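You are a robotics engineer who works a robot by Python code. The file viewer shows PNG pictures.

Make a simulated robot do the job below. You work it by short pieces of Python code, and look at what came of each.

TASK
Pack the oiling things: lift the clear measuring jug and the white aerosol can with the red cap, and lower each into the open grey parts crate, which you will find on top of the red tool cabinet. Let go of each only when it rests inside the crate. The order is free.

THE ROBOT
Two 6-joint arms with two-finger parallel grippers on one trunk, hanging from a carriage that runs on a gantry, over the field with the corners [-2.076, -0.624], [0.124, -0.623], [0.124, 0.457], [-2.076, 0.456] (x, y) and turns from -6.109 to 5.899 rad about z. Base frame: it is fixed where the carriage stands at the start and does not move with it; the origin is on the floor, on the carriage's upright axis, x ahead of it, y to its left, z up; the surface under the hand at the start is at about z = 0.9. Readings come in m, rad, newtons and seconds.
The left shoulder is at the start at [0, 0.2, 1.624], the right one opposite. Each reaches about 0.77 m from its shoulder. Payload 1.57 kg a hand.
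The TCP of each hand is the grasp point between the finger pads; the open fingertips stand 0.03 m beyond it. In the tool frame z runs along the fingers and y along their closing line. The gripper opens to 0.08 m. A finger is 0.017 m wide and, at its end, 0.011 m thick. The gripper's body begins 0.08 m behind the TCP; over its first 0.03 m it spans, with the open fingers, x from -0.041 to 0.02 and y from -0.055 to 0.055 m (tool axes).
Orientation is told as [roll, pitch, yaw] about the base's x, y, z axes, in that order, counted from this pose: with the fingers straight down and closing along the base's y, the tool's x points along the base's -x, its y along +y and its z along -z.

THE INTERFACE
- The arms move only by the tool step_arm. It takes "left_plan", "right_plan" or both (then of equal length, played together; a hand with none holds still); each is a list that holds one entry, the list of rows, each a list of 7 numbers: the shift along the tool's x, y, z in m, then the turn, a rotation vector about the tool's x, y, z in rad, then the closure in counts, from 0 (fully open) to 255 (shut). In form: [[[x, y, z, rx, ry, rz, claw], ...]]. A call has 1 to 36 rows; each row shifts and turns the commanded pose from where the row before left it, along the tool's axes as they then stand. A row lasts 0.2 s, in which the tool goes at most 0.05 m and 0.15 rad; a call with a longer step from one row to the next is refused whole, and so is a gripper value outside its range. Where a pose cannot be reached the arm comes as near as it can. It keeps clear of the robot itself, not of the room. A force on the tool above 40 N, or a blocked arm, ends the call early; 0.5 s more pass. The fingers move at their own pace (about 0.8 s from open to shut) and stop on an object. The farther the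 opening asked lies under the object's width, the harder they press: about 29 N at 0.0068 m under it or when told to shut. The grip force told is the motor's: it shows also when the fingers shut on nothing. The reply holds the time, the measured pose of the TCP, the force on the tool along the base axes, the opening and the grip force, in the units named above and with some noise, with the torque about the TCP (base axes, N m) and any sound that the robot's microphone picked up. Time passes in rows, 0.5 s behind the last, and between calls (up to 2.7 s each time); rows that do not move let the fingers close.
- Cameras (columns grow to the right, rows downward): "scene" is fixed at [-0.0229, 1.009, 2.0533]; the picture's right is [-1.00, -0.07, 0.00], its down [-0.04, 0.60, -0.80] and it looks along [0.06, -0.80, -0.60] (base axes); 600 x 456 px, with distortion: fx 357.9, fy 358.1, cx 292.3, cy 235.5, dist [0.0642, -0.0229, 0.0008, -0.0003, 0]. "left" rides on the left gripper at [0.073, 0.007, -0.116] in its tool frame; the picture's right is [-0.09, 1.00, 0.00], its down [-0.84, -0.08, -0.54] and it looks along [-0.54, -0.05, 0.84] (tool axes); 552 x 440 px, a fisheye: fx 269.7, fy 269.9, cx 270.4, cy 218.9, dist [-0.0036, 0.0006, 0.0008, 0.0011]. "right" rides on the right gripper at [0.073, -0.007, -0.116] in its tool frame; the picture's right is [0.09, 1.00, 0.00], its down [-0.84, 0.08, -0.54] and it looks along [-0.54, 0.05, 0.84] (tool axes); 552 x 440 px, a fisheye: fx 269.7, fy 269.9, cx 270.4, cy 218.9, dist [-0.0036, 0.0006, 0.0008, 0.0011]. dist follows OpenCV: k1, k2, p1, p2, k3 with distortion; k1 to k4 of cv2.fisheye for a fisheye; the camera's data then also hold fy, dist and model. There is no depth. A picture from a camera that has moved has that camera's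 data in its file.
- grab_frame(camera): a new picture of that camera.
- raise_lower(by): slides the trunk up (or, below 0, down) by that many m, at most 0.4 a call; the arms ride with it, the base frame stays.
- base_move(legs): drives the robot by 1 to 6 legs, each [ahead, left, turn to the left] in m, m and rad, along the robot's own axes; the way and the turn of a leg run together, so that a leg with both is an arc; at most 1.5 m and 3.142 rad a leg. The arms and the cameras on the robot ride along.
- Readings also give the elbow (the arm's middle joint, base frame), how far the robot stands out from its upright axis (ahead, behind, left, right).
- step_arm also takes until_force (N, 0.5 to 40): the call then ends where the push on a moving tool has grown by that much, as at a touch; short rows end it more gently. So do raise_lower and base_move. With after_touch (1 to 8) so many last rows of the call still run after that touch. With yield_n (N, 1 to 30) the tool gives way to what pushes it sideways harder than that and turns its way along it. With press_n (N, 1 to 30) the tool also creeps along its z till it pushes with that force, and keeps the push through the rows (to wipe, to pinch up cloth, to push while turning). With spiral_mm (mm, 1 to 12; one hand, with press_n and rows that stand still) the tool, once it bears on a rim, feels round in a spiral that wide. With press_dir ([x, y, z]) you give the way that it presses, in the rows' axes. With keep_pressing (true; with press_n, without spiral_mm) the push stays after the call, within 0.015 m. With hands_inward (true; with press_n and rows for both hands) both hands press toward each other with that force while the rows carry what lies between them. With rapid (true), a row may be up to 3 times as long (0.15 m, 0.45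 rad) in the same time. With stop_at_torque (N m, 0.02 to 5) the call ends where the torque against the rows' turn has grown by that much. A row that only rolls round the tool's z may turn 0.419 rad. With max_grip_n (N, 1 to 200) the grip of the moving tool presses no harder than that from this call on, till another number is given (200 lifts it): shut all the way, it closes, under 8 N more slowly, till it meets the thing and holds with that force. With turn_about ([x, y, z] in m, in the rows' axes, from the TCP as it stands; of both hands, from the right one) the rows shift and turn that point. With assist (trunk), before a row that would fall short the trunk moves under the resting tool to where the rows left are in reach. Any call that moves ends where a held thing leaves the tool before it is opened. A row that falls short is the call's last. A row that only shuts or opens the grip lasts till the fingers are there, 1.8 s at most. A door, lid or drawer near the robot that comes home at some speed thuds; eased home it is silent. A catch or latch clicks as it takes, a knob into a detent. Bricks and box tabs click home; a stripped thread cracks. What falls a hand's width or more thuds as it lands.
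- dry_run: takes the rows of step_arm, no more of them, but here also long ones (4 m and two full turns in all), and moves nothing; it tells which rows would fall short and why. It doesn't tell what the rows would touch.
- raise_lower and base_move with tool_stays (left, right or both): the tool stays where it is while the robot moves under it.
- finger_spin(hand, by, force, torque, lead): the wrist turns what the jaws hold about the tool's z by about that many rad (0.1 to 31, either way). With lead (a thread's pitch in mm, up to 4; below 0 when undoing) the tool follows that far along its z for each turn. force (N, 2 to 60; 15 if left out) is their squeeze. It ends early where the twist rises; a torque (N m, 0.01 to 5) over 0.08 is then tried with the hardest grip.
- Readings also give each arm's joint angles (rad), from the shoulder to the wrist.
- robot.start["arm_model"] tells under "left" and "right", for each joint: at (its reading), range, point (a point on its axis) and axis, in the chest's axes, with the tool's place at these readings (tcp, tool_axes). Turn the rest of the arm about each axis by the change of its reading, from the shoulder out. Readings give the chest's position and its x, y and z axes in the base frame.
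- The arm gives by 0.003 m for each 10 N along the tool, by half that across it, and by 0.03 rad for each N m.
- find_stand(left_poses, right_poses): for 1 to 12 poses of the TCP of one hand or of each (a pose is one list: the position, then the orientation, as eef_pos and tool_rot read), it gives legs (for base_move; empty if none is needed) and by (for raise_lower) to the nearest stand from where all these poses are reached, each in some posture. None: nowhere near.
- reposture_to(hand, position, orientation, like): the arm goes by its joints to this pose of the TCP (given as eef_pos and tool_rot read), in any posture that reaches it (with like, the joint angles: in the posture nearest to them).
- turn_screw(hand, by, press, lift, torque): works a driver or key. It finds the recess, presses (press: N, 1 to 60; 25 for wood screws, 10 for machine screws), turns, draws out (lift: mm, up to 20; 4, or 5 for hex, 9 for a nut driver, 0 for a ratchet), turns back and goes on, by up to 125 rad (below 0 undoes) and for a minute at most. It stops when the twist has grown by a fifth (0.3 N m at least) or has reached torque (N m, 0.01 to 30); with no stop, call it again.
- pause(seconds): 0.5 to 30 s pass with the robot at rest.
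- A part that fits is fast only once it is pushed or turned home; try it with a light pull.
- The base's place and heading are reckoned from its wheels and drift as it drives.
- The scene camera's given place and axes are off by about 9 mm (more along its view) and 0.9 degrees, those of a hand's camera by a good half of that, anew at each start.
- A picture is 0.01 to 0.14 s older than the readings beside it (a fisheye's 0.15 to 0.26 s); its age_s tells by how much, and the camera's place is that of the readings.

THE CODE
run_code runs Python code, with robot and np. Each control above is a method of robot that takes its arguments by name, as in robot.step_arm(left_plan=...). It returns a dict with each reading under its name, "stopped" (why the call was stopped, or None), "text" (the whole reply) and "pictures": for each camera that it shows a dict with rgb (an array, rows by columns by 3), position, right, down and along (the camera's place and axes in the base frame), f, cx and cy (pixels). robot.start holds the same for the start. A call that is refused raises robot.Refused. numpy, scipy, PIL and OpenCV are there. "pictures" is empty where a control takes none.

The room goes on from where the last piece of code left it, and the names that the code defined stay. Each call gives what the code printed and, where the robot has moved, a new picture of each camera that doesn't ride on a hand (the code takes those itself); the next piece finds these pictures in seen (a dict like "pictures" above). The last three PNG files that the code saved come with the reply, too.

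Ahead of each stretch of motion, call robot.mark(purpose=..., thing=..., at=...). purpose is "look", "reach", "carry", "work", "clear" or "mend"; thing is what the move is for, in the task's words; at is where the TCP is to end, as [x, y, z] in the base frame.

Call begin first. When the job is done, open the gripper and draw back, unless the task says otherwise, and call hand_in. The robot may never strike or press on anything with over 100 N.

Request:
begin()

```text
The code runs in /workdir/runs/start0.
clock: 0.0
left_eef_pos: [0.2294, 0.1988, 1.0002]
left_tool_rot: [0.0, -0.499, -0.001]
left_wrist_force: [0.9, -0.3, 1.0]
left_moment: [-0.04, -0.01, 0.02]
left_grip_width: 0.0801
left_grip_force: 0.0
left_joint angles: [0.0, -0.363, 0.0, 1.487, 0.0, -0.623, 0.0]
left_elbow: [-0.0758, 0.2006, 1.329]
right_eef_pos: [0.332, -0.0486, 1.0001]
right_tool_rot: [-0.001, 0.001, 0.001]
right_wrist_force: [-0.9, 0.7, 0.0]
right_moment: [-0.04, 0.02, 0.0]
right_grip_width: 0.08
right_grip_force: 0.1
right_joint angles: [-0.426, 0.571, 0.0, 0.389, 0.0, -0.96, 0.426]
right_elbow: [0.1747, -0.1191, 1.3893]
trunk travel left (down, up): [-0.623, 0.013]
robot x, y, heading: [0.0017, 0.0021, -0.002]
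stands out: [0.381, 0.136, 0.263, 0.283]
chest position: [-0.0008, 0.0002, 1.6244]
chest axes: [[1.0, 0.0, 0.0], [0.0, 1.0, 0.0], [0.0, 0.0, 1.0]]
at 0 s; pictures: scene
```

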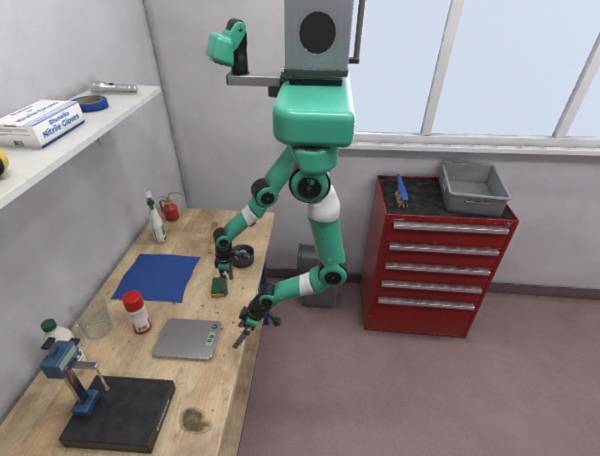

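```python
from PIL import Image
import cv2
print(robot.start.keys())
print(robot.start['arm_model'])
p=robot.start['pictures']['scene']
print({k:v for k,v in p.items() if k!='rgb'})
Image.fromarray(p['rgb']).resize((1800,1368),Image.LANCZOS).save('s0.png')
L=robot.grab_frame(camera='left'); R=robot.grab_frame(camera='right')
print(L['text'])
for n,r in (('left',L),('right',R)):
    q=r['pictures'][n]
    print({k:v for k,v in q.items() if k!='rgb'})
    Image.fromarray(q['rgb']).resize((1104,880),Image.LANCZOS).save(n+'0.png')
```

```text
dict_keys(['stopped', 'text', 'clock', 'left_eef_pos', 'left_tool_rot', 'left_wrist_force', 'left_moment', 'left_grip_width', 'left_grip_force', 'left_joint angles', 'left_elbow', 'right_eef_pos', 'right_tool_rot', 'right_wrist_force', 'right_moment', 'right_grip_width', 'right_grip_force', 'right_joint angles', 'right_elbow', 'trunk travel left (down, up)', 'robot x, y, heading', 'stands out', 'chest position', 'chest axes', 'pictures', 'arm_model'])
{'left': {'at': [-0.00017, -0.36268, 0.0, 1.48632, 0.00052, -0.62326, -0.00035], 'range': [[-1.8675, 1.8675], [-1.15192, 2.16421], [0.0, 0.0], [0.03491, 2.56563], [-2.86234, 2.86234], [-0.95993, 2.00713], [-3.00197, 3.00197]], 'point': [[0.0, 0.1996, 0.0952], [0.0, 0.1996, 0.0], [-0.0322, 0.1996, -0.0849], [-0.0762, 0.1996, -0.295], [-0.0229, 0.1996, -0.3577], [0.1213, 0.1995, -0.4268], [0.1549, 0.1995, -0.4883]], 'axis': [[0.0, 0.0, 1.0], [-0.0002, -1.0, 0.0], [0.0, 0.0, 0.0], [-0.0002, -1.0, 0.0], [-0.9016, 0.0002, 0.4325], [0.0, -1.0, 0.0005], [-0.4796, 0.0004, 0.8775]], 'slides': [False, False, False, False, False, False, False], 'tcp': [0.2292, 0.1995, -0.6243], 'tool_axes': [[-0.8775, 0.0001, -0.4796], [0.0003, 1.0, -0.0003], [0.4796, -0.0004, -0.8775]]}, 'right': {'at': [-0.42621,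 0.57125, 0.0, 0.38886, 0.0, -0.95993, 0.42621], 'range': [[-1.8675, 1.8675], [-1.15192, 2.16421], [0.0, 0.0], [0.03491, 2.56563], [-2.86234, 2.86234], [-0.95993, 2.00713], [-3.00197, 3.00197]], 'point': [[0.0, -0.1996, 0.0952], [0.0, -0.1996, 0.0], [0.0447, -0.1793, -0.0764], [0.1747, -0.1202, -0.2367], [0.2134, -0.1027, -0.3072], [0.3326, -0.0485, -0.3989], [0.3326, -0.0485, -0.4689]], 'axis': [[0.0, 0.0, -1.0], [0.4134, -0.9105, 0.0], [0.0, 0.0, 0.0], [0.4134, -0.9105, 0.0], [0.7459, 0.3387, -0.5735], [0.4134, -0.9105, 0.0], [0.0001, 0.0, -1.0]], 'slides': [False, False, False, False, False, False, False], 'tcp': [0.3327, -0.0485, -0.6239], 'tool_axes': [[-1.0, -0.0001, -0.0001], [-0.0001, 1.0, 0.0], [0.0001, 0.0, -1.0]]}}
{'position': array([-0.0229,  1.009 ,  2.0533]), 'right': array([-0.9972, -0.0749,  0.    ]), 'down': array([-0.0447,  0.5953, -0.8023]), 'along': array([ 0.0601, -0.8   , -0.5969]), 'f': 357.9, 'cx': 292.3, 'cy': 235.5, 'fy': 358.1, 'dist': array([ 0.0642, -0.0229,  0.0008, -0.0003,  0.    ]), 'model': 'radial', 'age_s': 0.075}
taken
{'position': array([0.1108, 0.2051, 1.0668]), 'right': array([0.0815, 0.9957, 0.0441]), 'down': array([ 0.4739, -0.0776,  0.8772]), 'along': array([ 0.8768, -0.0506, -0.4781]), 'f': 269.7, 'cx': 270.4, 'cy': 218.9, 'fy': 269.9, 'dist': array([-0.0036,  0.0006,  0.0008,  0.0011]), 'model': 'fisheye', 'age_s': 0.24}
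{'position': array([ 0.2595, -0.0551,  1.1172]), 'right': array([-0.0919,  0.9957, -0.0019]), 'down': array([0.8364, 0.0782, 0.5426]), 'along': array([ 0.5405,  0.0483, -0.84  ]), 'f': 269.7, 'cx': 270.4, 'cy': 218.9, 'fy': 269.9, 'dist': array([-0.0036,  0.0006,  0.0008,  0.0011]), 'model': 'fisheye', 'age_s': 0.189}
at 0 s; pictures: s0.png, left0.png, right0.png
```

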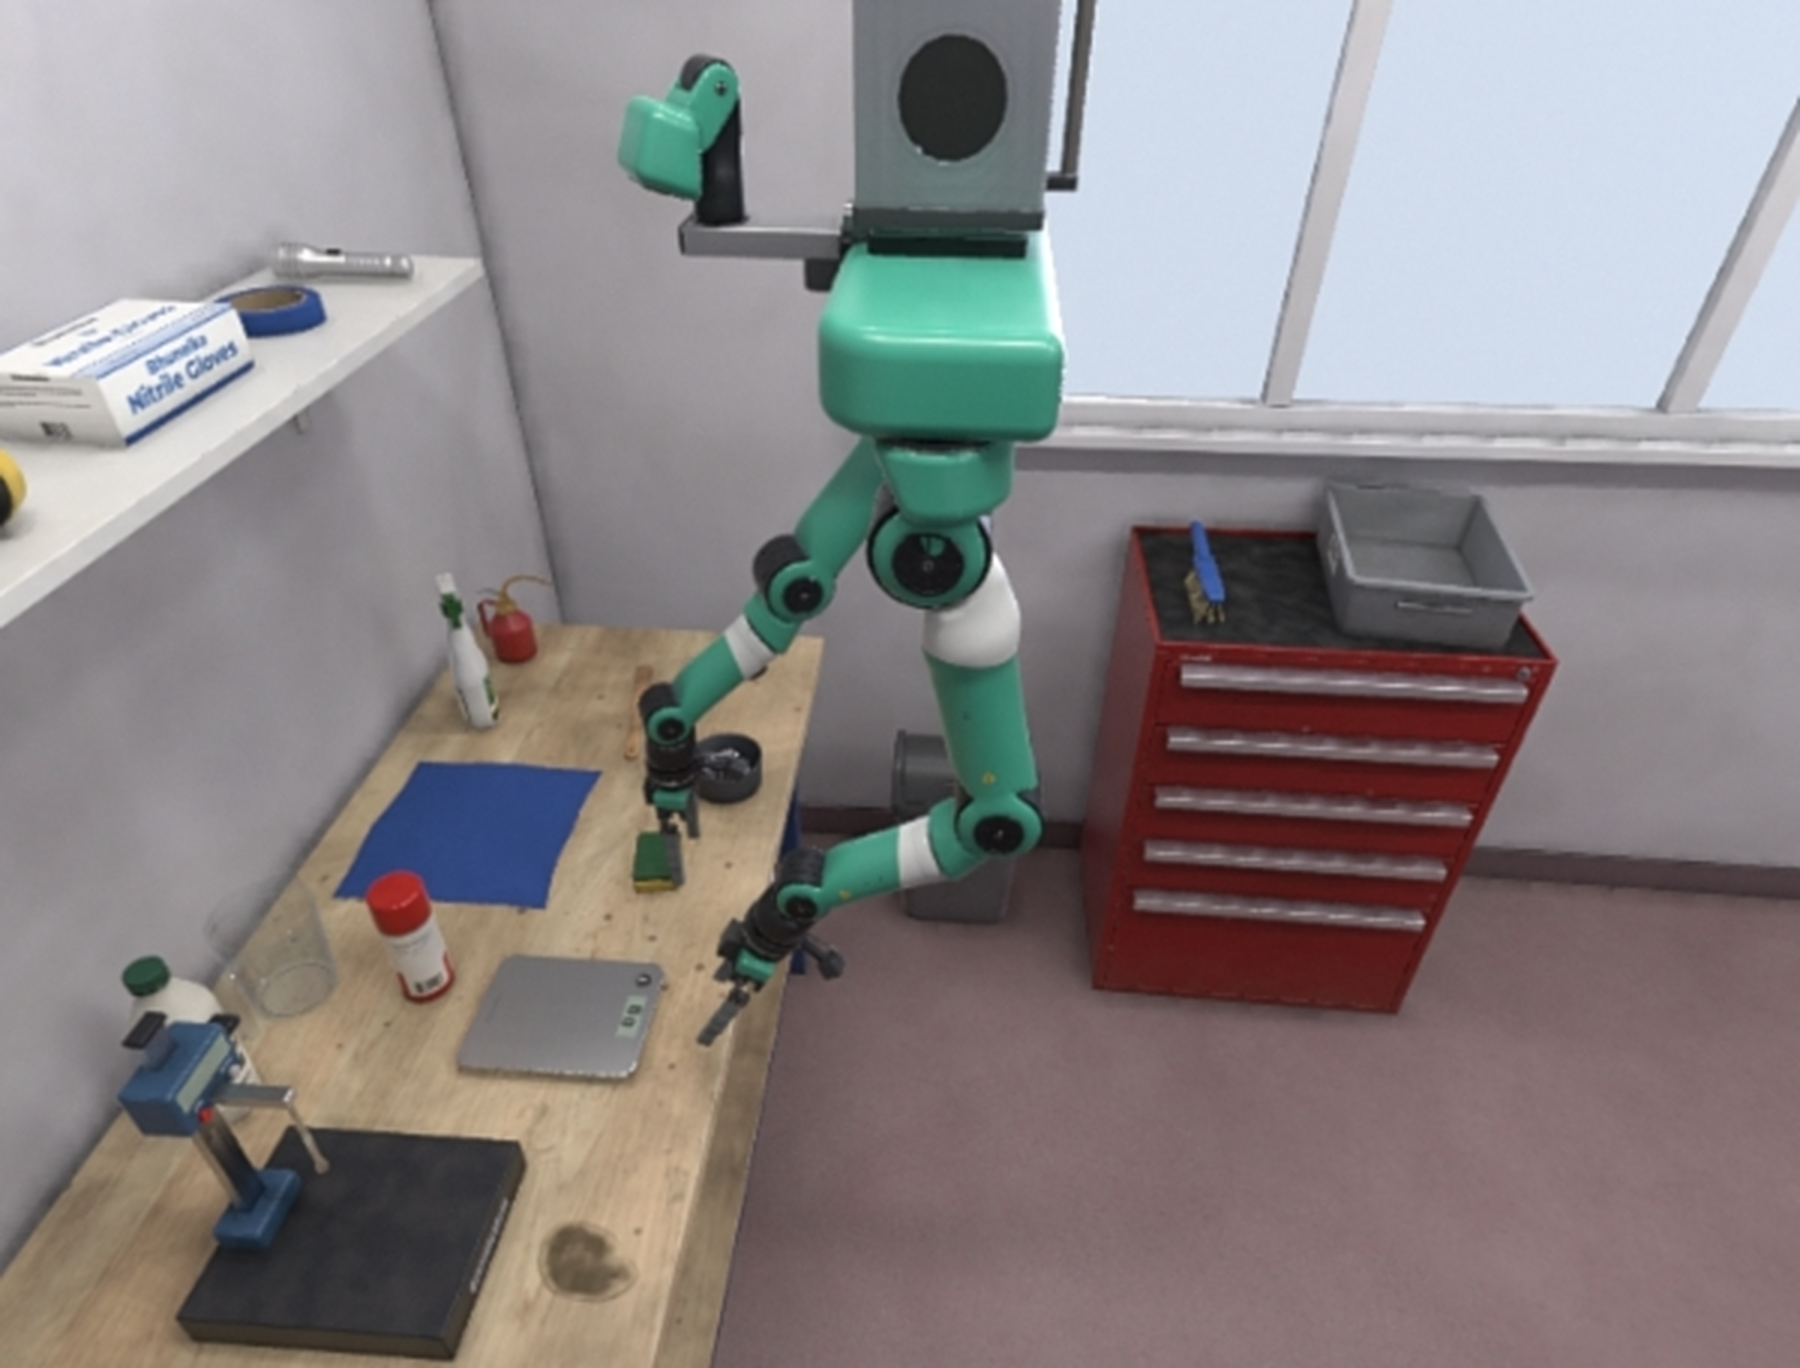

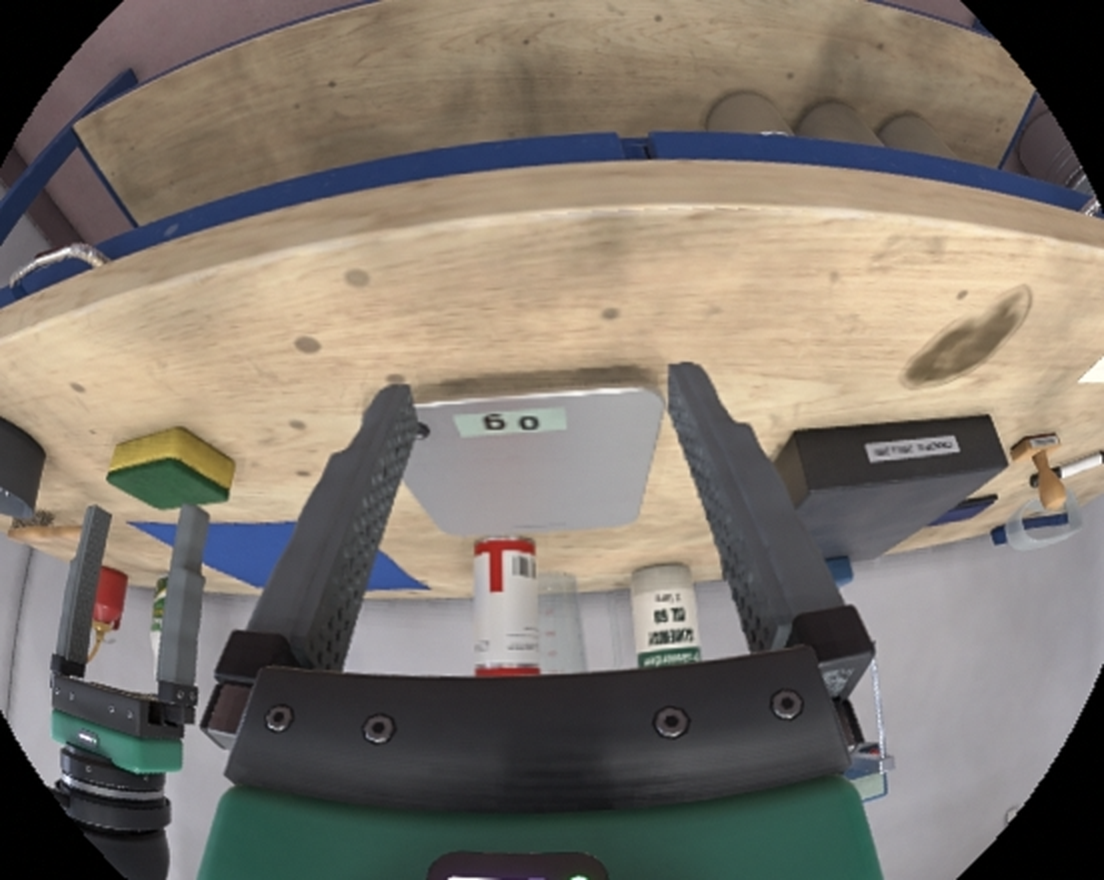

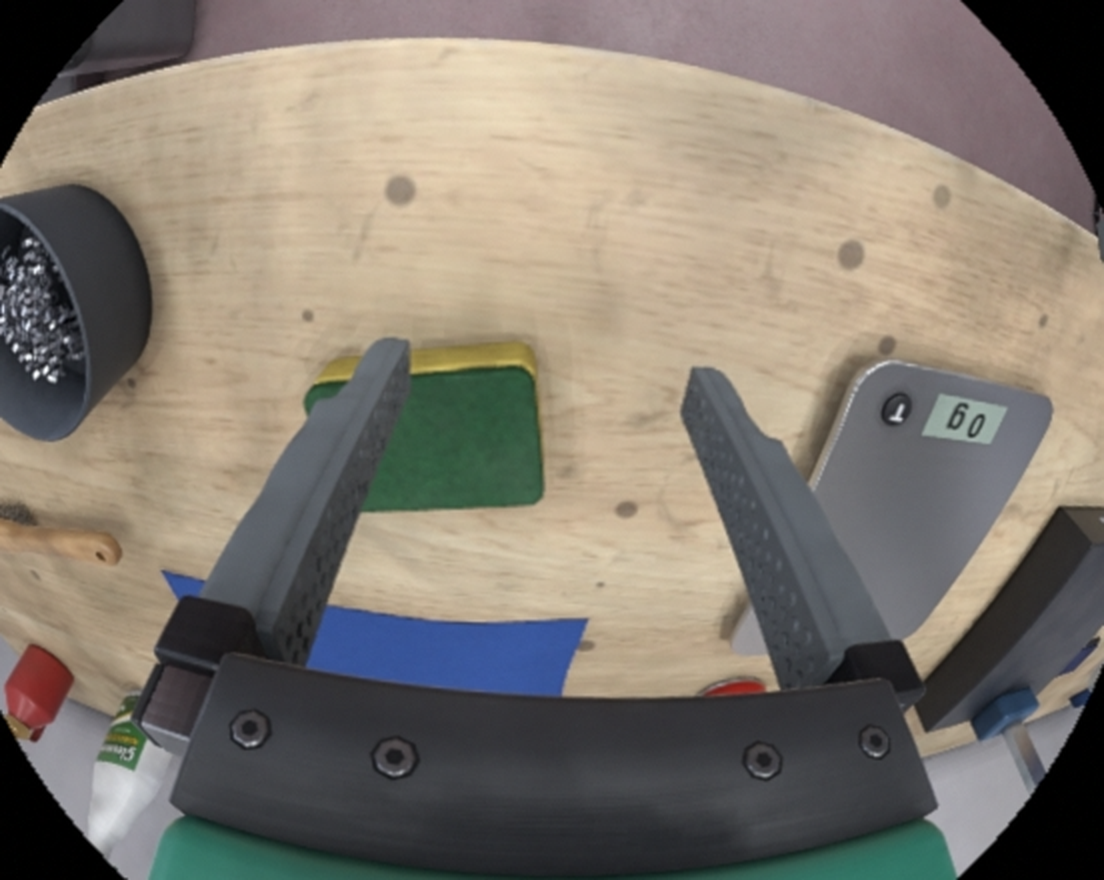

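```python
from scipy.spatial.transform import Rotation as Rot
def ray(p,u,v):
    K=np.array([[p['f'],0,p['cx']],[0,p['fy'],p['cy']],[0,0,1.]])
    pt=np.array([[[u,v]]],float)
    if p['model']=='fisheye':
        xd=(u-p['cx'])/p['f']; yd=(v-p['cy'])/p['fy']; td=np.hypot(xd,yd); k=p['dist']
        t=td
        for _ in range(20): t=td/(1+k[0]*t**2+k[1]*t**4+k[2]*t**6+k[3]*t**8)
        s=np.sin(t)/max(td,1e-9); d=np.array([xd*s,yd*s,np.cos(t)])
    else:
        n=cv2.undistortPoints(pt,K,np.array(p['dist']))[0,0]; d=np.array([n[0],n[1],1.])
    w=d[0]*np.array(p['right'])+d[1]*np.array(p['down'])+d[2]*np.array(p['along'])
    return np.array(p['position']),w/np.linalg.norm(w)
def onz(p,u,v,z):
    o,d=ray(p,u,v); return o+d*(z-o[2])/d[2]
def proj(p,X):
    X=np.atleast_2d(X)-np.array(p['position'])
    c=X@np.array([p['right'],p['down'],p['along']]).T
    k=p['dist']
    if p['model']=='fisheye':
        r=np.hypot(c[:,0],c[:,1]); t=np.arctan2(r,c[:,2]); td=t*(1+k[0]*t**2+k[1]*t**4+k[2]*t**6+k[3]*t**8)
        x=c[:,0]/np.maximum(r,1e-9)*td; y=c[:,1]/np.maximum(r,1e-9)*td
    else:
        x0=c[:,0]/c[:,2]; y0=c[:,1]/c[:,2]; r2=x0**2+y0**2; g=1+k[0]*r2+k[1]*r2**2+k[4]*r2**3
        x=x0*g+2*k[2]*x0*y0+k[3]*(r2+2*x0**2); y=y0*g+k[2]*(r2+2*y0**2)+2*k[3]*x0*y0
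    return np.stack([p['f']*x+p['cx'],p['fy']*y+p['cy']],1)
def tri(*obs):
    A=np.zeros((3,3)); b=np.zeros(3); rs=[]
    for p,u,v in obs:
        o,d=ray(p,u,v); M=np.eye(3)-np.outer(d,d); A+=M; b+=M@o; rs.append((o,M))
    X=np.linalg.solve(A,b); return X,[float(np.linalg.norm(M@(X-o))) for o,M in rs]
def crop(p,box,sc,name,pts=None,enh=False,grid=10):
    from PIL import ImageDraw
    x0,y0,x1,y1=box
    a=p['rgb'][y0:y1,x0:x1]
    if enh:
        lab=cv2.cvtColor(np.ascontiguousarray(a.astype(np.uint8)),cv2.COLOR_RGB2LAB); lab[...,0]=cv2.createCLAHE(3,(2,2)).apply(lab[...,0]); a=cv2.cvtColor(lab,cv2.COLOR_LAB2RGB)
    im=Image.fromarray(a.astype(np.uint8)).resize(((x1-x0)*sc,(y1-y0)*sc),Image.BICUBIC)
    d=ImageDraw.Draw(im)
    for x in range((x0//grid+1)*grid,x1,grid):
        X=(x-x0+.5)*sc; d.line([X,0,X,8],fill='yellow'); d.text((X+2,8),str(x),fill='yellow')
    for y in range((y0//grid+1)*grid,y1,grid):
        Y=(y-y0+.5)*sc; d.line([0,Y,8,Y],fill='yellow'); d.text((10,Y-5),str(y),fill='yellow')
    if pts is not None:
        for u,v in pts:
            X=(u-x0+.5)*sc;Y=(v-y0+.5)*sc; d.ellipse([X-1.5,Y-1.5,X+1.5,Y+1.5],fill='cyan')
    im.save(name)
def avg(cam,n=8):
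    ps=[robot.grab_frame(camera=cam)['pictures'][cam] for _ in range(n)]
    q=dict(ps[-1]); q['rgb']=np.mean([x['rgb'].astype(float) for x in ps],0).round().astype(np.uint8); return q
S0=avg('scene'); L0=avg('left'); R0=avg('right')
crop(S0,(30,270,170,380),9,'a.png',enh=True)
crop(S0,(365,145,535,255),8,'b.png')
crop(L0,(220,250,370,350),9,'c.png',enh=True)
```

```text
at 0 s; pictures: a.png, b.png, c.png
```

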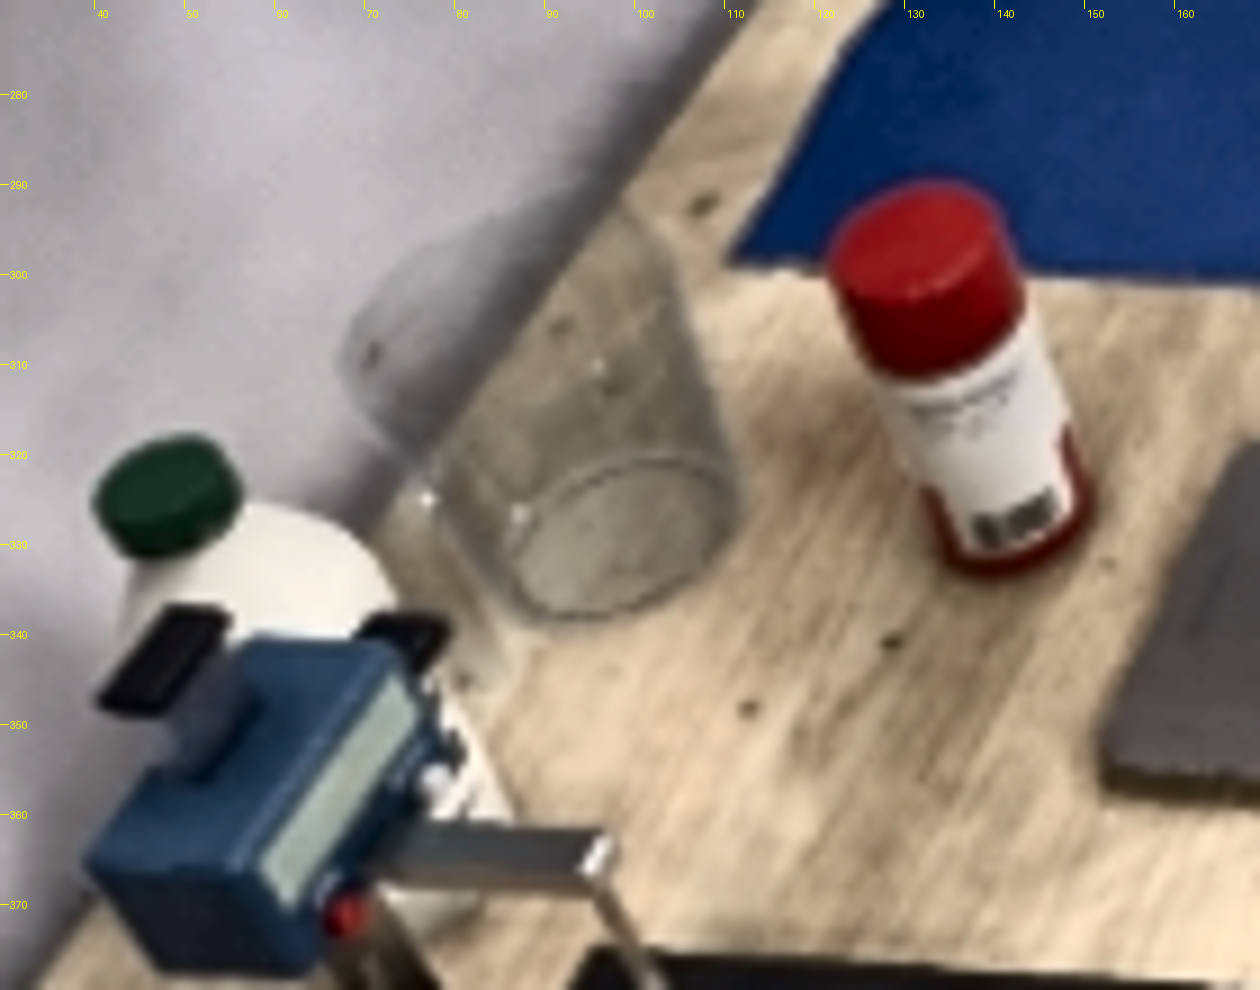

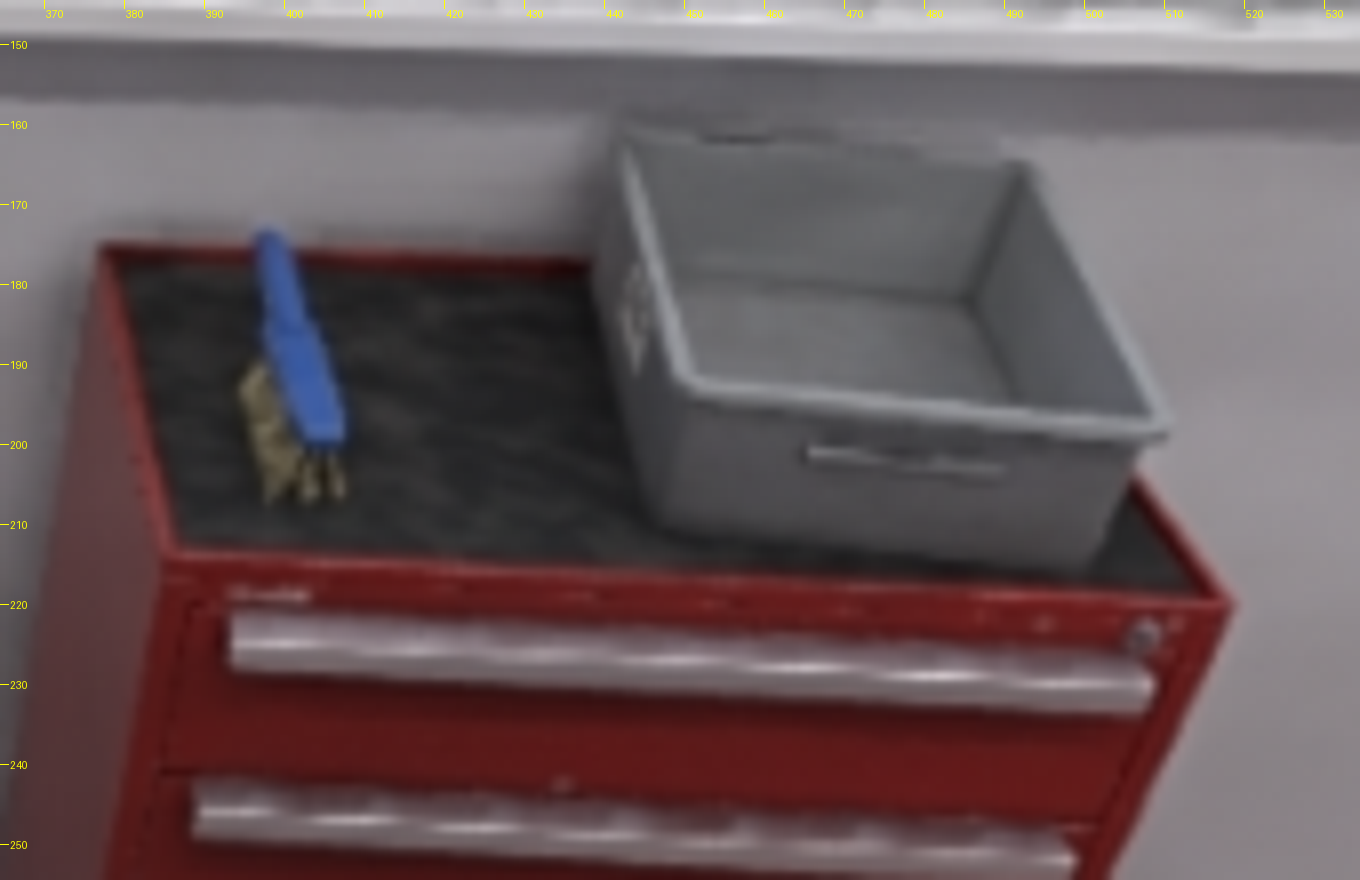

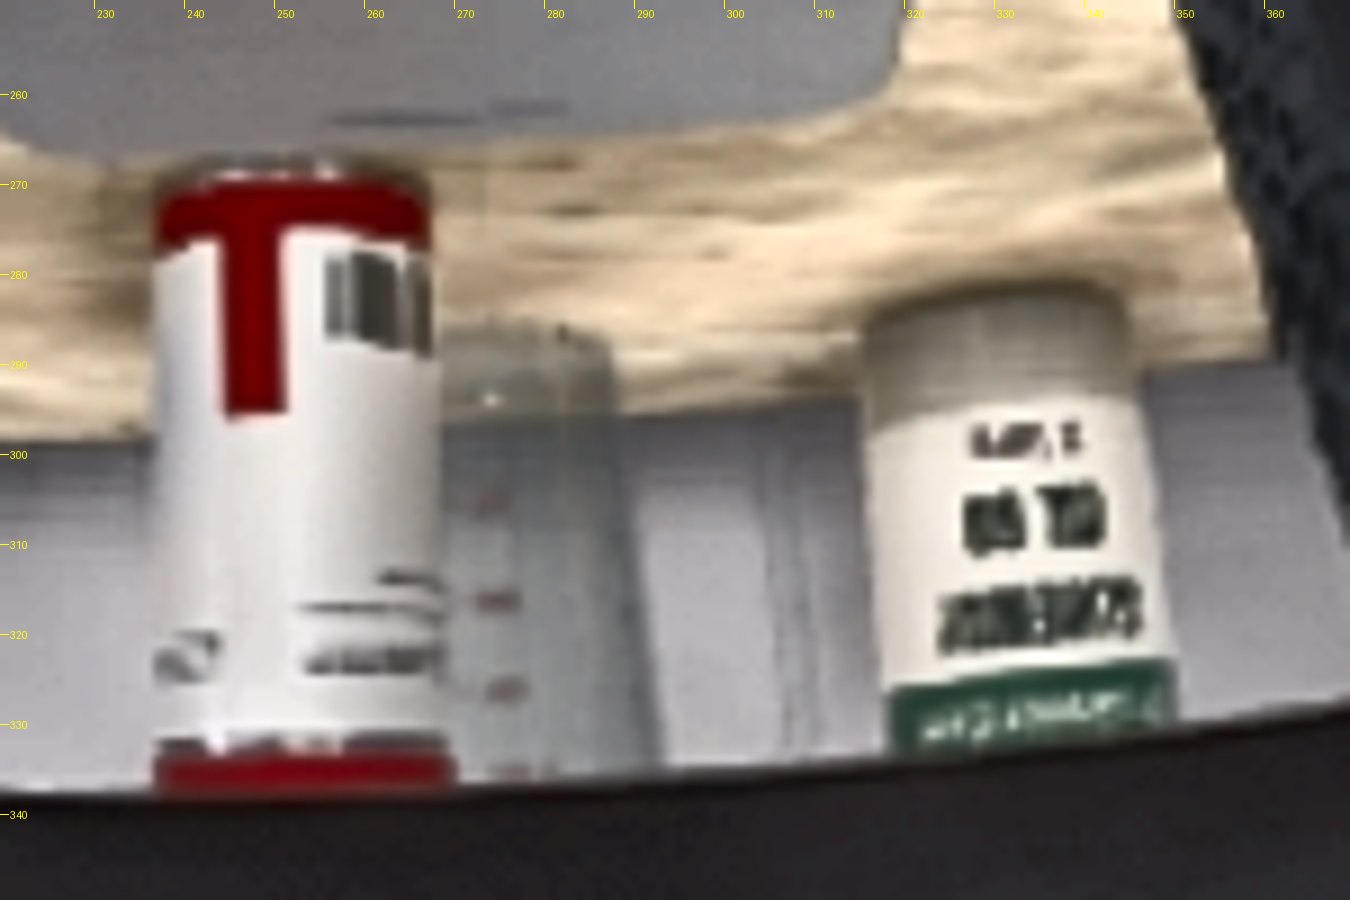

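```python
np.set_printoptions(precision=4,suppress=True)
s3=lambda u,v:(S0,(u+.5)/3-.5,(v+.5)/3-.5)
l2=lambda u,v:(L0,(u+.5)/2-.5,(v+.5)/2-.5)
r2=lambda u,v:(R0,(u+.5)/2-.5,(v+.5)/2-.5)
print('knots L-R')
for a,b in (((357,277),(941,196)),((307,344),(851,254)),((396,379),(887,345)),((610,314),(1043,320))):
    print(tri(l2(*a),r2(*b)))
print('button',tri(l2(424,431),r2(897,409)),tri(s3(643,980),r2(897,409)))
print('cloth corner',tri(s3(546,907),r2(588,619)), onz(*s3(546,907),.9),onz(*r2(588,619),.9))
print('cloth corner2',tri(s3(601,772),r2(163,571)), onz(*s3(601,772),.9),onz(*r2(163,571),.9),onz(*l2(128,522),.9))
print('cloth corner3',tri(s3(335,895),l2(431,589)), onz(*s3(335,895),.9),onz(*l2(431,589),.9))
print('stain',onz(*s3(585,1260),.9),onz(*l2(968,338),.9))
print('can bottom', onz(S0,141.5,326.5,.9),onz(L0,251,267.5,.9))
print('jug bottom', onz(S0,98.5,329.5,.9),onz(L0,272,285,.9))
for z in (1.0,1.02,1.04,1.06): print(z,'can top',onz(S0,131.5,296.5,z),'jug top',onz(S0,85,305,z))
print('cab bottom', onz(*s3(1094,988),0),onz(*s3(1397,1012),0))
for z in (.8,.85,.9,.95,1.0): print(z,onz(S0,385,213.5,z),onz(S0,518.5,220,z),onz(S0,377,175,z))
print('table back',onz(S0,110,276,.9),onz(S0,70,328,.9), 'front', onz(*s3(822,640),.9),onz(*s3(715,1360),.9))
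for z in (1.4,1.45,1.5,1.55,1.6): print('shelf',z,onz(*s3(478,260),z),onz(*s3(0,598),z),onz(*s3(270,258),z))
```

```text
knots L-R
(array([0.2497, 0.1249, 0.9091]), [0.0019933396242657235, 0.0019933396242657287])
(array([0.2887, 0.0837, 0.907 ]), [0.0017908164053190715, 0.0017908164053191727])
(array([0.3264, 0.1189, 0.9072]), [0.0007755057158530037, 0.000775505715853045])
(array([0.2881, 0.2274, 0.9114]), [0.00011252506197740693, 0.00011252506197738878])
button (array([0.3528, 0.1276, 0.9233]), [0.001543506029047231, 0.0015435060290472477]) (array([0.3489, 0.1189, 0.931 ]), [0.0009998542786066721, 0.0009998542786065518])
cloth corner (array([ 0.5188, -0.0053,  0.9171]), [0.004127369491726503, 0.004127369491726698]) [ 0.5309 -0.0249  0.9   ] [0.5345 0.0001 0.9   ]
cloth corner2 (array([ 0.5303, -0.3034,  0.9121]), [0.004250450123150468, 0.004250450123150405]) [ 0.5377 -0.3239  0.9   ] [ 0.542  -0.3111  0.9   ] [ 0.5379 -0.2921  0.9   ]
cloth corner3 (array([ 0.8294, -0.0089,  0.906 ]), [0.010551119088457487, 0.010551119088457538]) [ 0.8381 -0.0284  0.9   ] [0.8272 0.0001 0.9   ]
stain [0.3276 0.4564 0.9   ] [0.3296 0.4623 0.9   ]
can bottom [0.6465 0.1128 0.9   ] [0.6077 0.1338 0.9   ]
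jug bottom [0.8068 0.1369 0.9   ] [0.7532 0.1638 0.9   ]
1.0 can top [0.689  0.0488 1.    ] jug top [0.8451 0.103  1.    ]
1.02 can top [0.6755 0.067  1.02  ] jug top [0.8286 0.1202 1.02  ]
1.04 can top [0.662  0.0853 1.04  ] jug top [0.8121 0.1374 1.04  ]
1.06 can top [0.6485 0.1035 1.06  ] jug top [0.7956 0.1546 1.06  ]
cab bottom [-0.4077 -0.6764  0.    ] [-1.09   -0.6681  0.    ]
0.8 [-0.4677 -0.949   0.8   ] [-1.2602 -0.933   0.8   ] [-0.4767 -1.481   0.8   ]
0.85 [-0.4499 -0.8709  0.85  ] [-1.2108 -0.8555  0.85  ] [-0.4586 -1.3817  0.85  ]
0.9 [-0.4322 -0.7928  0.9   ] [-1.1615 -0.778   0.9   ] [-0.4405 -1.2823  0.9   ]
0.95 [-0.4145 -0.7147  0.95  ] [-1.1121 -0.7005  0.95  ] [-0.4224 -1.183   0.95  ]
1.0 [-0.3967 -0.6366  1.    ] [-1.0627 -0.6231  1.    ] [-0.4043 -1.0836  1.    ]
table back [ 0.9102 -0.1615  0.9   ] [0.9204 0.1362 0.9   ] front [ 0.2194 -0.7499  0.9   ] [0.1721 0.5414 0.9   ]
shelf 1.4 [ 1.0582 -1.4686  1.4   ] [ 1.0563 -0.0011  1.4   ] [ 1.5046 -1.4237  1.4   ]
shelf 1.45 [ 0.9754 -1.279   1.45  ] [0.9737 0.0762 1.45  ] [ 1.3877 -1.2375  1.45  ]
shelf 1.5 [ 0.8927 -1.0893  1.5   ] [0.8911 0.1535 1.5   ] [ 1.2708 -1.0513  1.5   ]
shelf 1.55 [ 0.81   -0.8997  1.55  ] [0.8085 0.2308 1.55  ] [ 1.1539 -0.8651  1.55  ]
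shelf 1.6 [ 0.7272 -0.7101  1.6   ] [0.7259 0.3081 1.6   ] [ 1.037  -0.6789  1.6   ]
at 0 s; pictures: none, as the robot has not moved
```

```python
from scipy.optimize import least_squares
ZT=0.907
def circ(c,r,z,n=60):
    a=np.linspace(0,2*np.pi,n,endpoint=False); return np.stack([c[0]+r*np.cos(a),c[1]+r*np.sin(a),np.full(n,z)],1)
def fitcirc(p,px,z):
    P=np.array([onz(p,u,v,z)[:2] for u,v in px])
    f=least_squares(lambda x:np.linalg.norm(P-x[:2],axis=1)-x[2],[*P.mean(0),.03]); return f.x,np.abs(f.fun).max()
A=lambda X,Y:(30+X/9-.5,270+Y/9-.5)
jb=[A(*q) for q in ((512,570),(540,610),(600,618),(680,590),(730,530),(725,480),(670,457),(590,472),(530,520))]
print('jug bottom',fitcirc(S0,jb,ZT+.003))
jt=[A(*q) for q in ((337,365),(360,305),(420,250),(490,215),(660,245),(385,435),(350,400))]
for z in (1.02,1.03,1.04,1.05,1.06): print(z,'jug top',fitcirc(S0,jt,z))
ct=[A(*q) for q in ((828,255),(860,205),(930,178),(985,195),(995,235),(950,280),(890,298),(845,285))]
for z in (1.04,1.05,1.06,1.07): print(z,'can top',fitcirc(S0,ct,z))
cb=[A(*q) for q in ((945,560),(990,578),(1050,562),(1090,520),(1097,490))]
print('can bottom',fitcirc(S0,cb,ZT))
C=lambda X,Y:(220+X/9-.5,250+Y/9-.5)
for nm,a,b in (('can low',C(153,260),C(433,250)),('can hi',C(153,700),C(447,700)),('cap',C(153,775),C(458,770)),('bottle',C(865,440),C(1143,420))):
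    o,d1=ray(L0,*a);o,d2=ray(L0,*b); a1=np.arctan2(d1[1],d1[0]);a2=np.arctan2(d2[1],d2[0]); print(nm,a1,a2,(a1+a2)/2,np.sin((a2-a1)/2), d1[2]/np.hypot(*d1[:2]))
for nm,a in (('jug edge low',C(615,380)),('jug edge hi',C(663,750)),('handle in',C(770,600)),('handle out',C(815,600)),('handle in2',C(790,740)),('handle out2',C(830,740)),('marks',C(497,600))):
    o,d=ray(L0,*a); print(nm,np.arctan2(d[1],d[0]),d[2]/np.hypot(*d[:2]), o+d*(0.795-o[0])/d[0])
print('handle bottom scene',[onz(S0,*A(490,670),z) for z in (.91,.93,.95)])
print('handle top scene',[onz(S0,*A(385,520),z) for z in (1.0,1.02,1.04)])
print('bottle top',[onz(S0,*A(165,485),z) for z in (1.1,1.13,1.16)], 'bottle bottom',onz(L0,*C(1000,283),ZT))
crop(S0,(55,280,120,355),16,'a.png',enh=True,grid=5)
```

```text
jug bottom (array([0.7995, 0.1421, 0.044 ]), np.float64(0.0023143450058963413))
1.02 jug top (array([0.8285, 0.1167, 0.0629]), np.float64(0.003934082645876191))
1.03 jug top (array([0.8202, 0.1254, 0.0623]), np.float64(0.0038960096491678572))
1.04 jug top (array([0.812 , 0.134 , 0.0617]), np.float64(0.0038579366505247306))
1.05 jug top (array([0.8037, 0.1426, 0.0611]), np.float64(0.0038198636535065264))
1.06 jug top (array([0.7955, 0.1513, 0.0605]), np.float64(0.0037817906565736567))
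1.04 can top (array([0.6655, 0.0818, 0.0339]), np.float64(0.0016142157480388275))
1.05 can top (array([0.6587, 0.0909, 0.0336]), np.float64(0.0015982854630862131))
1.06 can top (array([0.6519, 0.1001, 0.0333]), np.float64(0.001582355178533973))
1.07 can top (array([0.6451, 0.1092, 0.0329]), np.float64(0.0015664248935637684))
can bottom (array([0.6373, 0.1201, 0.0326]), np.float64(0.0006112623792959154))
can low -0.1987841209425789 -0.07953504895066577 -0.13915958494662234 0.05958921389002863 -0.28823318332198494
can hi -0.20034104287540316 -0.08182892035049213 -0.14108498161294764 0.05922138990506263 -0.10009820798212157
cap -0.20087239581136593 -0.07867930186770893 -0.13977584883953742 0.06105854398861812 -0.06902768028437825
bottle 0.0955399666613615 0.210490923502128 0.15301544508174475 0.05744383927084001 -0.19363909778706778
jug edge low -0.00593301868425826 -0.22906273241954206 [0.795  0.201  0.9101]
jug edge hi 0.0037868230415075673 -0.07181989127370556 [0.795  0.2077 1.0177]
handle in 0.051119055082923935 -0.13044222228770064 [0.795  0.2401 0.9774]
handle out 0.06933961564642707 -0.12867282814497608 [0.795  0.2526 0.9785]
handle in2 0.05485169120362717 -0.07168666394321684 [0.795  0.2427 1.0177]
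handle out2 0.07083602777833854 -0.07014993544683862 [0.795  0.2536 1.0187]
marks -0.059695147154694476 -0.1384699911273301 [0.795  0.1642 0.9719]
handle bottom scene [array([0.8188, 0.212 , 0.91  ]), array([0.8041, 0.226 , 0.93  ]), array([0.7894, 0.2399, 0.95  ])]
handle top scene [array([0.8324, 0.2083, 1.    ]), array([0.8162, 0.2235, 1.02  ]), array([0.7999, 0.2387, 1.04  ])]
bottle top [array([0.8387, 0.2735, 1.1   ]), array([0.8116, 0.2967, 1.13  ]), array([0.7845, 0.3198, 1.16  ])] bottle bottom [0.7331 0.3046 0.907 ]
at 0 s; pictures: a.png
```

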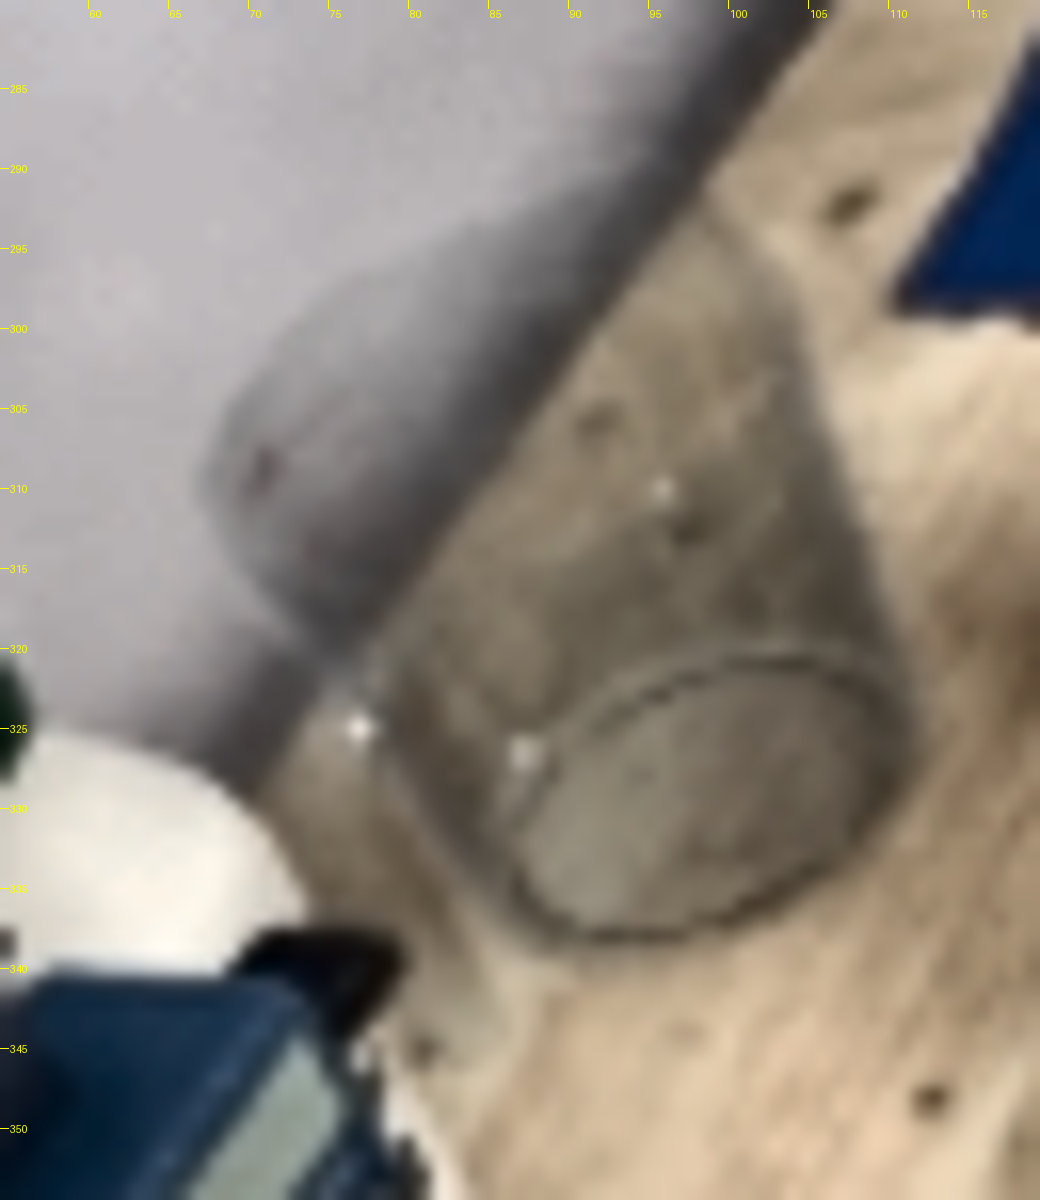

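```python
AM=robot.start['arm_model']
R00=np.diag([-1.,1,-1])
def Rof(rpy): return Rot.from_euler('xyz',rpy).as_matrix()@R00
def rpyof(R): return Rot.from_matrix(R@R00.T).as_euler('xyz')
def fk(side,q,allp=False):
    m=AM[side]; R=np.eye(3); t=np.zeros(3); pts=[]
    for i in range(7):
        p=np.array(m['point'][i]); pts.append(R@p+t)
        a=np.array(m['axis'][i])
        if np.linalg.norm(a)<.5: continue
        Ri=Rot.from_rotvec(a/np.linalg.norm(a)*(q[i]-m['at'][i])).as_matrix()
        t=t+R@(p-Ri@p); R=R@Ri
    P=R@np.array(m['tcp'])+t; Rt=R@np.array(m['tool_axes']).T
    return (P,Rt,pts) if allp else (P,Rt)
IDX=[0,1,3,4,5,6]
def Rz(h): return Rot.from_euler('z',h).as_matrix()
def ik(side,P,R,stand,q0):
    x,y,h,z=stand; Pc=Rz(-h)@(np.array(P)-[x,y,z]); Rc=Rz(-h)@R
    rg=np.array(AM[side]['range'])[IDX]
    def f(v):
        q=np.zeros(7); q[IDX]=v; p,r=fk(side,q)
        return np.r_[p-Pc,0.2*Rot.from_matrix(r@Rc.T).as_rotvec()]
    s=least_squares(f,np.clip(np.array(q0)[IDX],rg[:,0]+1e-4,rg[:,1]-1e-4),bounds=(rg[:,0],rg[:,1]),max_nfev=60)
    q=np.zeros(7); q[IDX]=s.x
    return q,np.linalg.norm(s.fun),np.minimum(s.x-rg[:,0],rg[:,1]-s.x).min()
def Rg(az,th,roll=0):
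    # az: azimuth of approach, th: lean from vertical, roll: tilt about the horizontal approach direction
    return Rz(az)@Rot.from_euler('x',roll).as_matrix()@Rot.from_euler('y',-th).as_matrix()@R00
d2r=np.pi/180
can=np.array([.634,.130]); jug=np.array([.795,.152])
qL=np.array(robot.start['left_joint angles']); qR=np.array(robot.start['right_joint angles'])
print(fk('left',qL),Rof(robot.start['left_tool_rot']))
qs=[0,.6,0,.9,0,-.7,0]
def show(side,P,R,st):
    q,e,m=ik(side,P,R,st,qs); pts=fk(side,q,True)[2]
    el=Rz(st[2])@pts[3]+[st[0],st[1],st[3]]
    print('  ',side,q.round(2),'err %.4f marg %.2f'%(e,m),'elbow',el.round(2))
for st in ((.12,0.0,.0,1.36),(.12,0.0,.3,1.36),(.12,0.0,.45,1.36),(.12,0.0,.45,1.42),(.12,0.1,.3,1.36),(.12,0.1,.3,1.40)):
    print(st)
    show('left',[*can,1.01],Rg(-8*d2r,45*d2r),st)
    for az in (35,45):
        ps=(az+90)*d2r
        show('right',[*(jug+.057*np.array([np.cos(ps),np.sin(ps)])),1.05],Rg(az*d2r,30*d2r,-5*d2r),st)
for st in ((.12,0.2,-.3,1.36),(.12,0.2,-.45,1.36),(.12,0.2,-.45,1.42),(.12,0.1,-.45,1.40)):
    print(st)
    show('right',[*can,1.01],Rg(15*d2r,45*d2r),st)
    for az in (-45,):
        ps=(az-90)*d2r
        show('left',[*(jug+.057*np.array([np.cos(ps),np.sin(ps)])),1.05],Rg(az*d2r,30*d2r,5*d2r),st)
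```

```text
(array([ 0.2293,  0.1996, -0.6241]), array([[-0.8772,  0.    ,  0.4801],
       [ 0.    ,  1.    , -0.    ],
       [-0.4801,  0.    , -0.8772]])) [[-0.8781  0.001   0.4785]
 [ 0.0009  1.     -0.0005]
 [-0.4785  0.     -0.8781]]
(0.12, 0.0, 0.0, 1.36)
   left [-0.13  0.26  0.    1.66  0.01 -0.96 -0.01] err 0.0384 marg 0.00 elbow [0.23 0.19 1.08]
   right [-0.57  1.22  0.    0.25 -0.06 -0.71 -0.05] err 0.0894 marg 0.22 elbow [ 0.37 -0.04  1.29]
   right [-0.54  1.22  0.    0.25  0.05 -0.73 -0.29] err 0.0812 marg 0.22 elbow [ 0.37 -0.05  1.29]
(0.12, 0.0, 0.3, 1.36)
   left [-0.39  0.5   0.    1.34  0.04 -0.96 -0.05] err 0.0240 marg 0.00 elbow [0.24 0.17 1.11]
   right [-0.31  1.23  0.    0.25 -0.09 -0.83  0.01] err 0.0455 marg 0.13 elbow [ 0.42 -0.02  1.29]
   right [-0.28  1.23  0.    0.25  0.03 -0.85 -0.24] err 0.0371 marg 0.11 elbow [ 0.43 -0.03  1.29]
(0.12, 0.0, 0.45, 1.36)
   left [-0.51  0.63  0.    1.16  0.07 -0.96 -0.09] err 0.0134 marg 0.00 elbow [0.24 0.17 1.14]
   right [-0.17  1.24  0.    0.25 -0.1  -0.9   0.02] err 0.0228 marg 0.06 elbow [ 0.45 -0.01  1.29]
   right [-0.14  1.24  0.    0.25  0.03 -0.92 -0.23] err 0.0143 marg 0.04 elbow [ 0.45 -0.01  1.29]
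(0.12, 0.0, 0.45, 1.42)
   left [-0.51  0.64  0.    0.95  0.08 -0.81 -0.11] err 0.0000 marg 0.15 elbow [0.24 0.17 1.2 ]
   right [-0.17  1.13  0.    0.25 -0.1  -0.76  0.03] err 0.0363 marg 0.20 elbow [ 0.44 -0.01  1.32]
   right [-0.14  1.13  0.    0.25  0.03 -0.77 -0.23] err 0.0277 marg 0.19 elbow [ 0.45 -0.02  1.32]
(0.12, 0.1, 0.3, 1.36)
   left [-0.62  0.6   0.    1.2  -0.15 -0.96  0.21] err 0.0177 marg 0.00 elbow [0.25 0.23 1.13]
   right [-0.16  1.24  0.    0.25  0.   -0.95 -0.17] err 0.0058 marg 0.01 elbow [0.45 0.04 1.29]
   right [-0.12  1.26  0.    0.21  0.13 -0.96 -0.44] err 0.0003 marg 0.00 elbow [0.45 0.03 1.3 ]
(0.12, 0.1, 0.3, 1.4)
   left [-0.62  0.61  0.    1.1  -0.16 -0.94  0.23] err 0.0000 marg 0.02 elbow [0.25 0.23 1.17]
   right [-0.16  1.17  0.    0.25  0.   -0.85 -0.17] err 0.0138 marg 0.11 elbow [0.44 0.04 1.31]
   right [-0.12  1.17  0.    0.25  0.14 -0.88 -0.45] err 0.0081 marg 0.08 elbow [0.45 0.03 1.31]
(0.12, 0.2, -0.3, 1.36)
   right [-0.49  0.55  0.    1.28  0.06 -0.96 -0.08] err 0.0207 marg 0.00 elbow [0.24 0.04 1.12]
   left [-0.11  1.31  0.    0.11  0.14 -0.9  -0.46] err 0.0000 marg 0.06 elbow [0.45 0.27 1.31]
(0.12, 0.2, -0.45, 1.36)
   right [-0.6   0.67  0.    1.1   0.09 -0.96 -0.13] err 0.0097 marg 0.00 elbow [0.25 0.05 1.14]
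   left [ 0.04  1.35  0.    0.03  0.15 -0.94 -0.46] err 0.0207 marg 0.00 elbow [0.48 0.26 1.33]
(0.12, 0.2, -0.45, 1.42)
   right [-0.6   0.69  0.    0.86  0.11 -0.77 -0.16] err 0.0000 marg 0.19 elbow [0.25 0.05 1.21]
   left [ 0.04  1.07  0.    0.38  0.14 -0.96 -0.45] err 0.0101 marg 0.00 elbow [0.47 0.27 1.31]
(0.12, 0.1, -0.45, 1.4)
   right [-0.81  0.83  0.    0.67 -0.11 -0.72  0.15] err 0.0000 marg 0.24 elbow [0.26 0.01 1.22]
   left [ 0.24  1.27  0.    0.03  0.29 -0.95 -0.75] err 0.0354 marg 0.00 elbow [0.5  0.22 1.34]
at 0 s; pictures: none, as the robot has not moved
```

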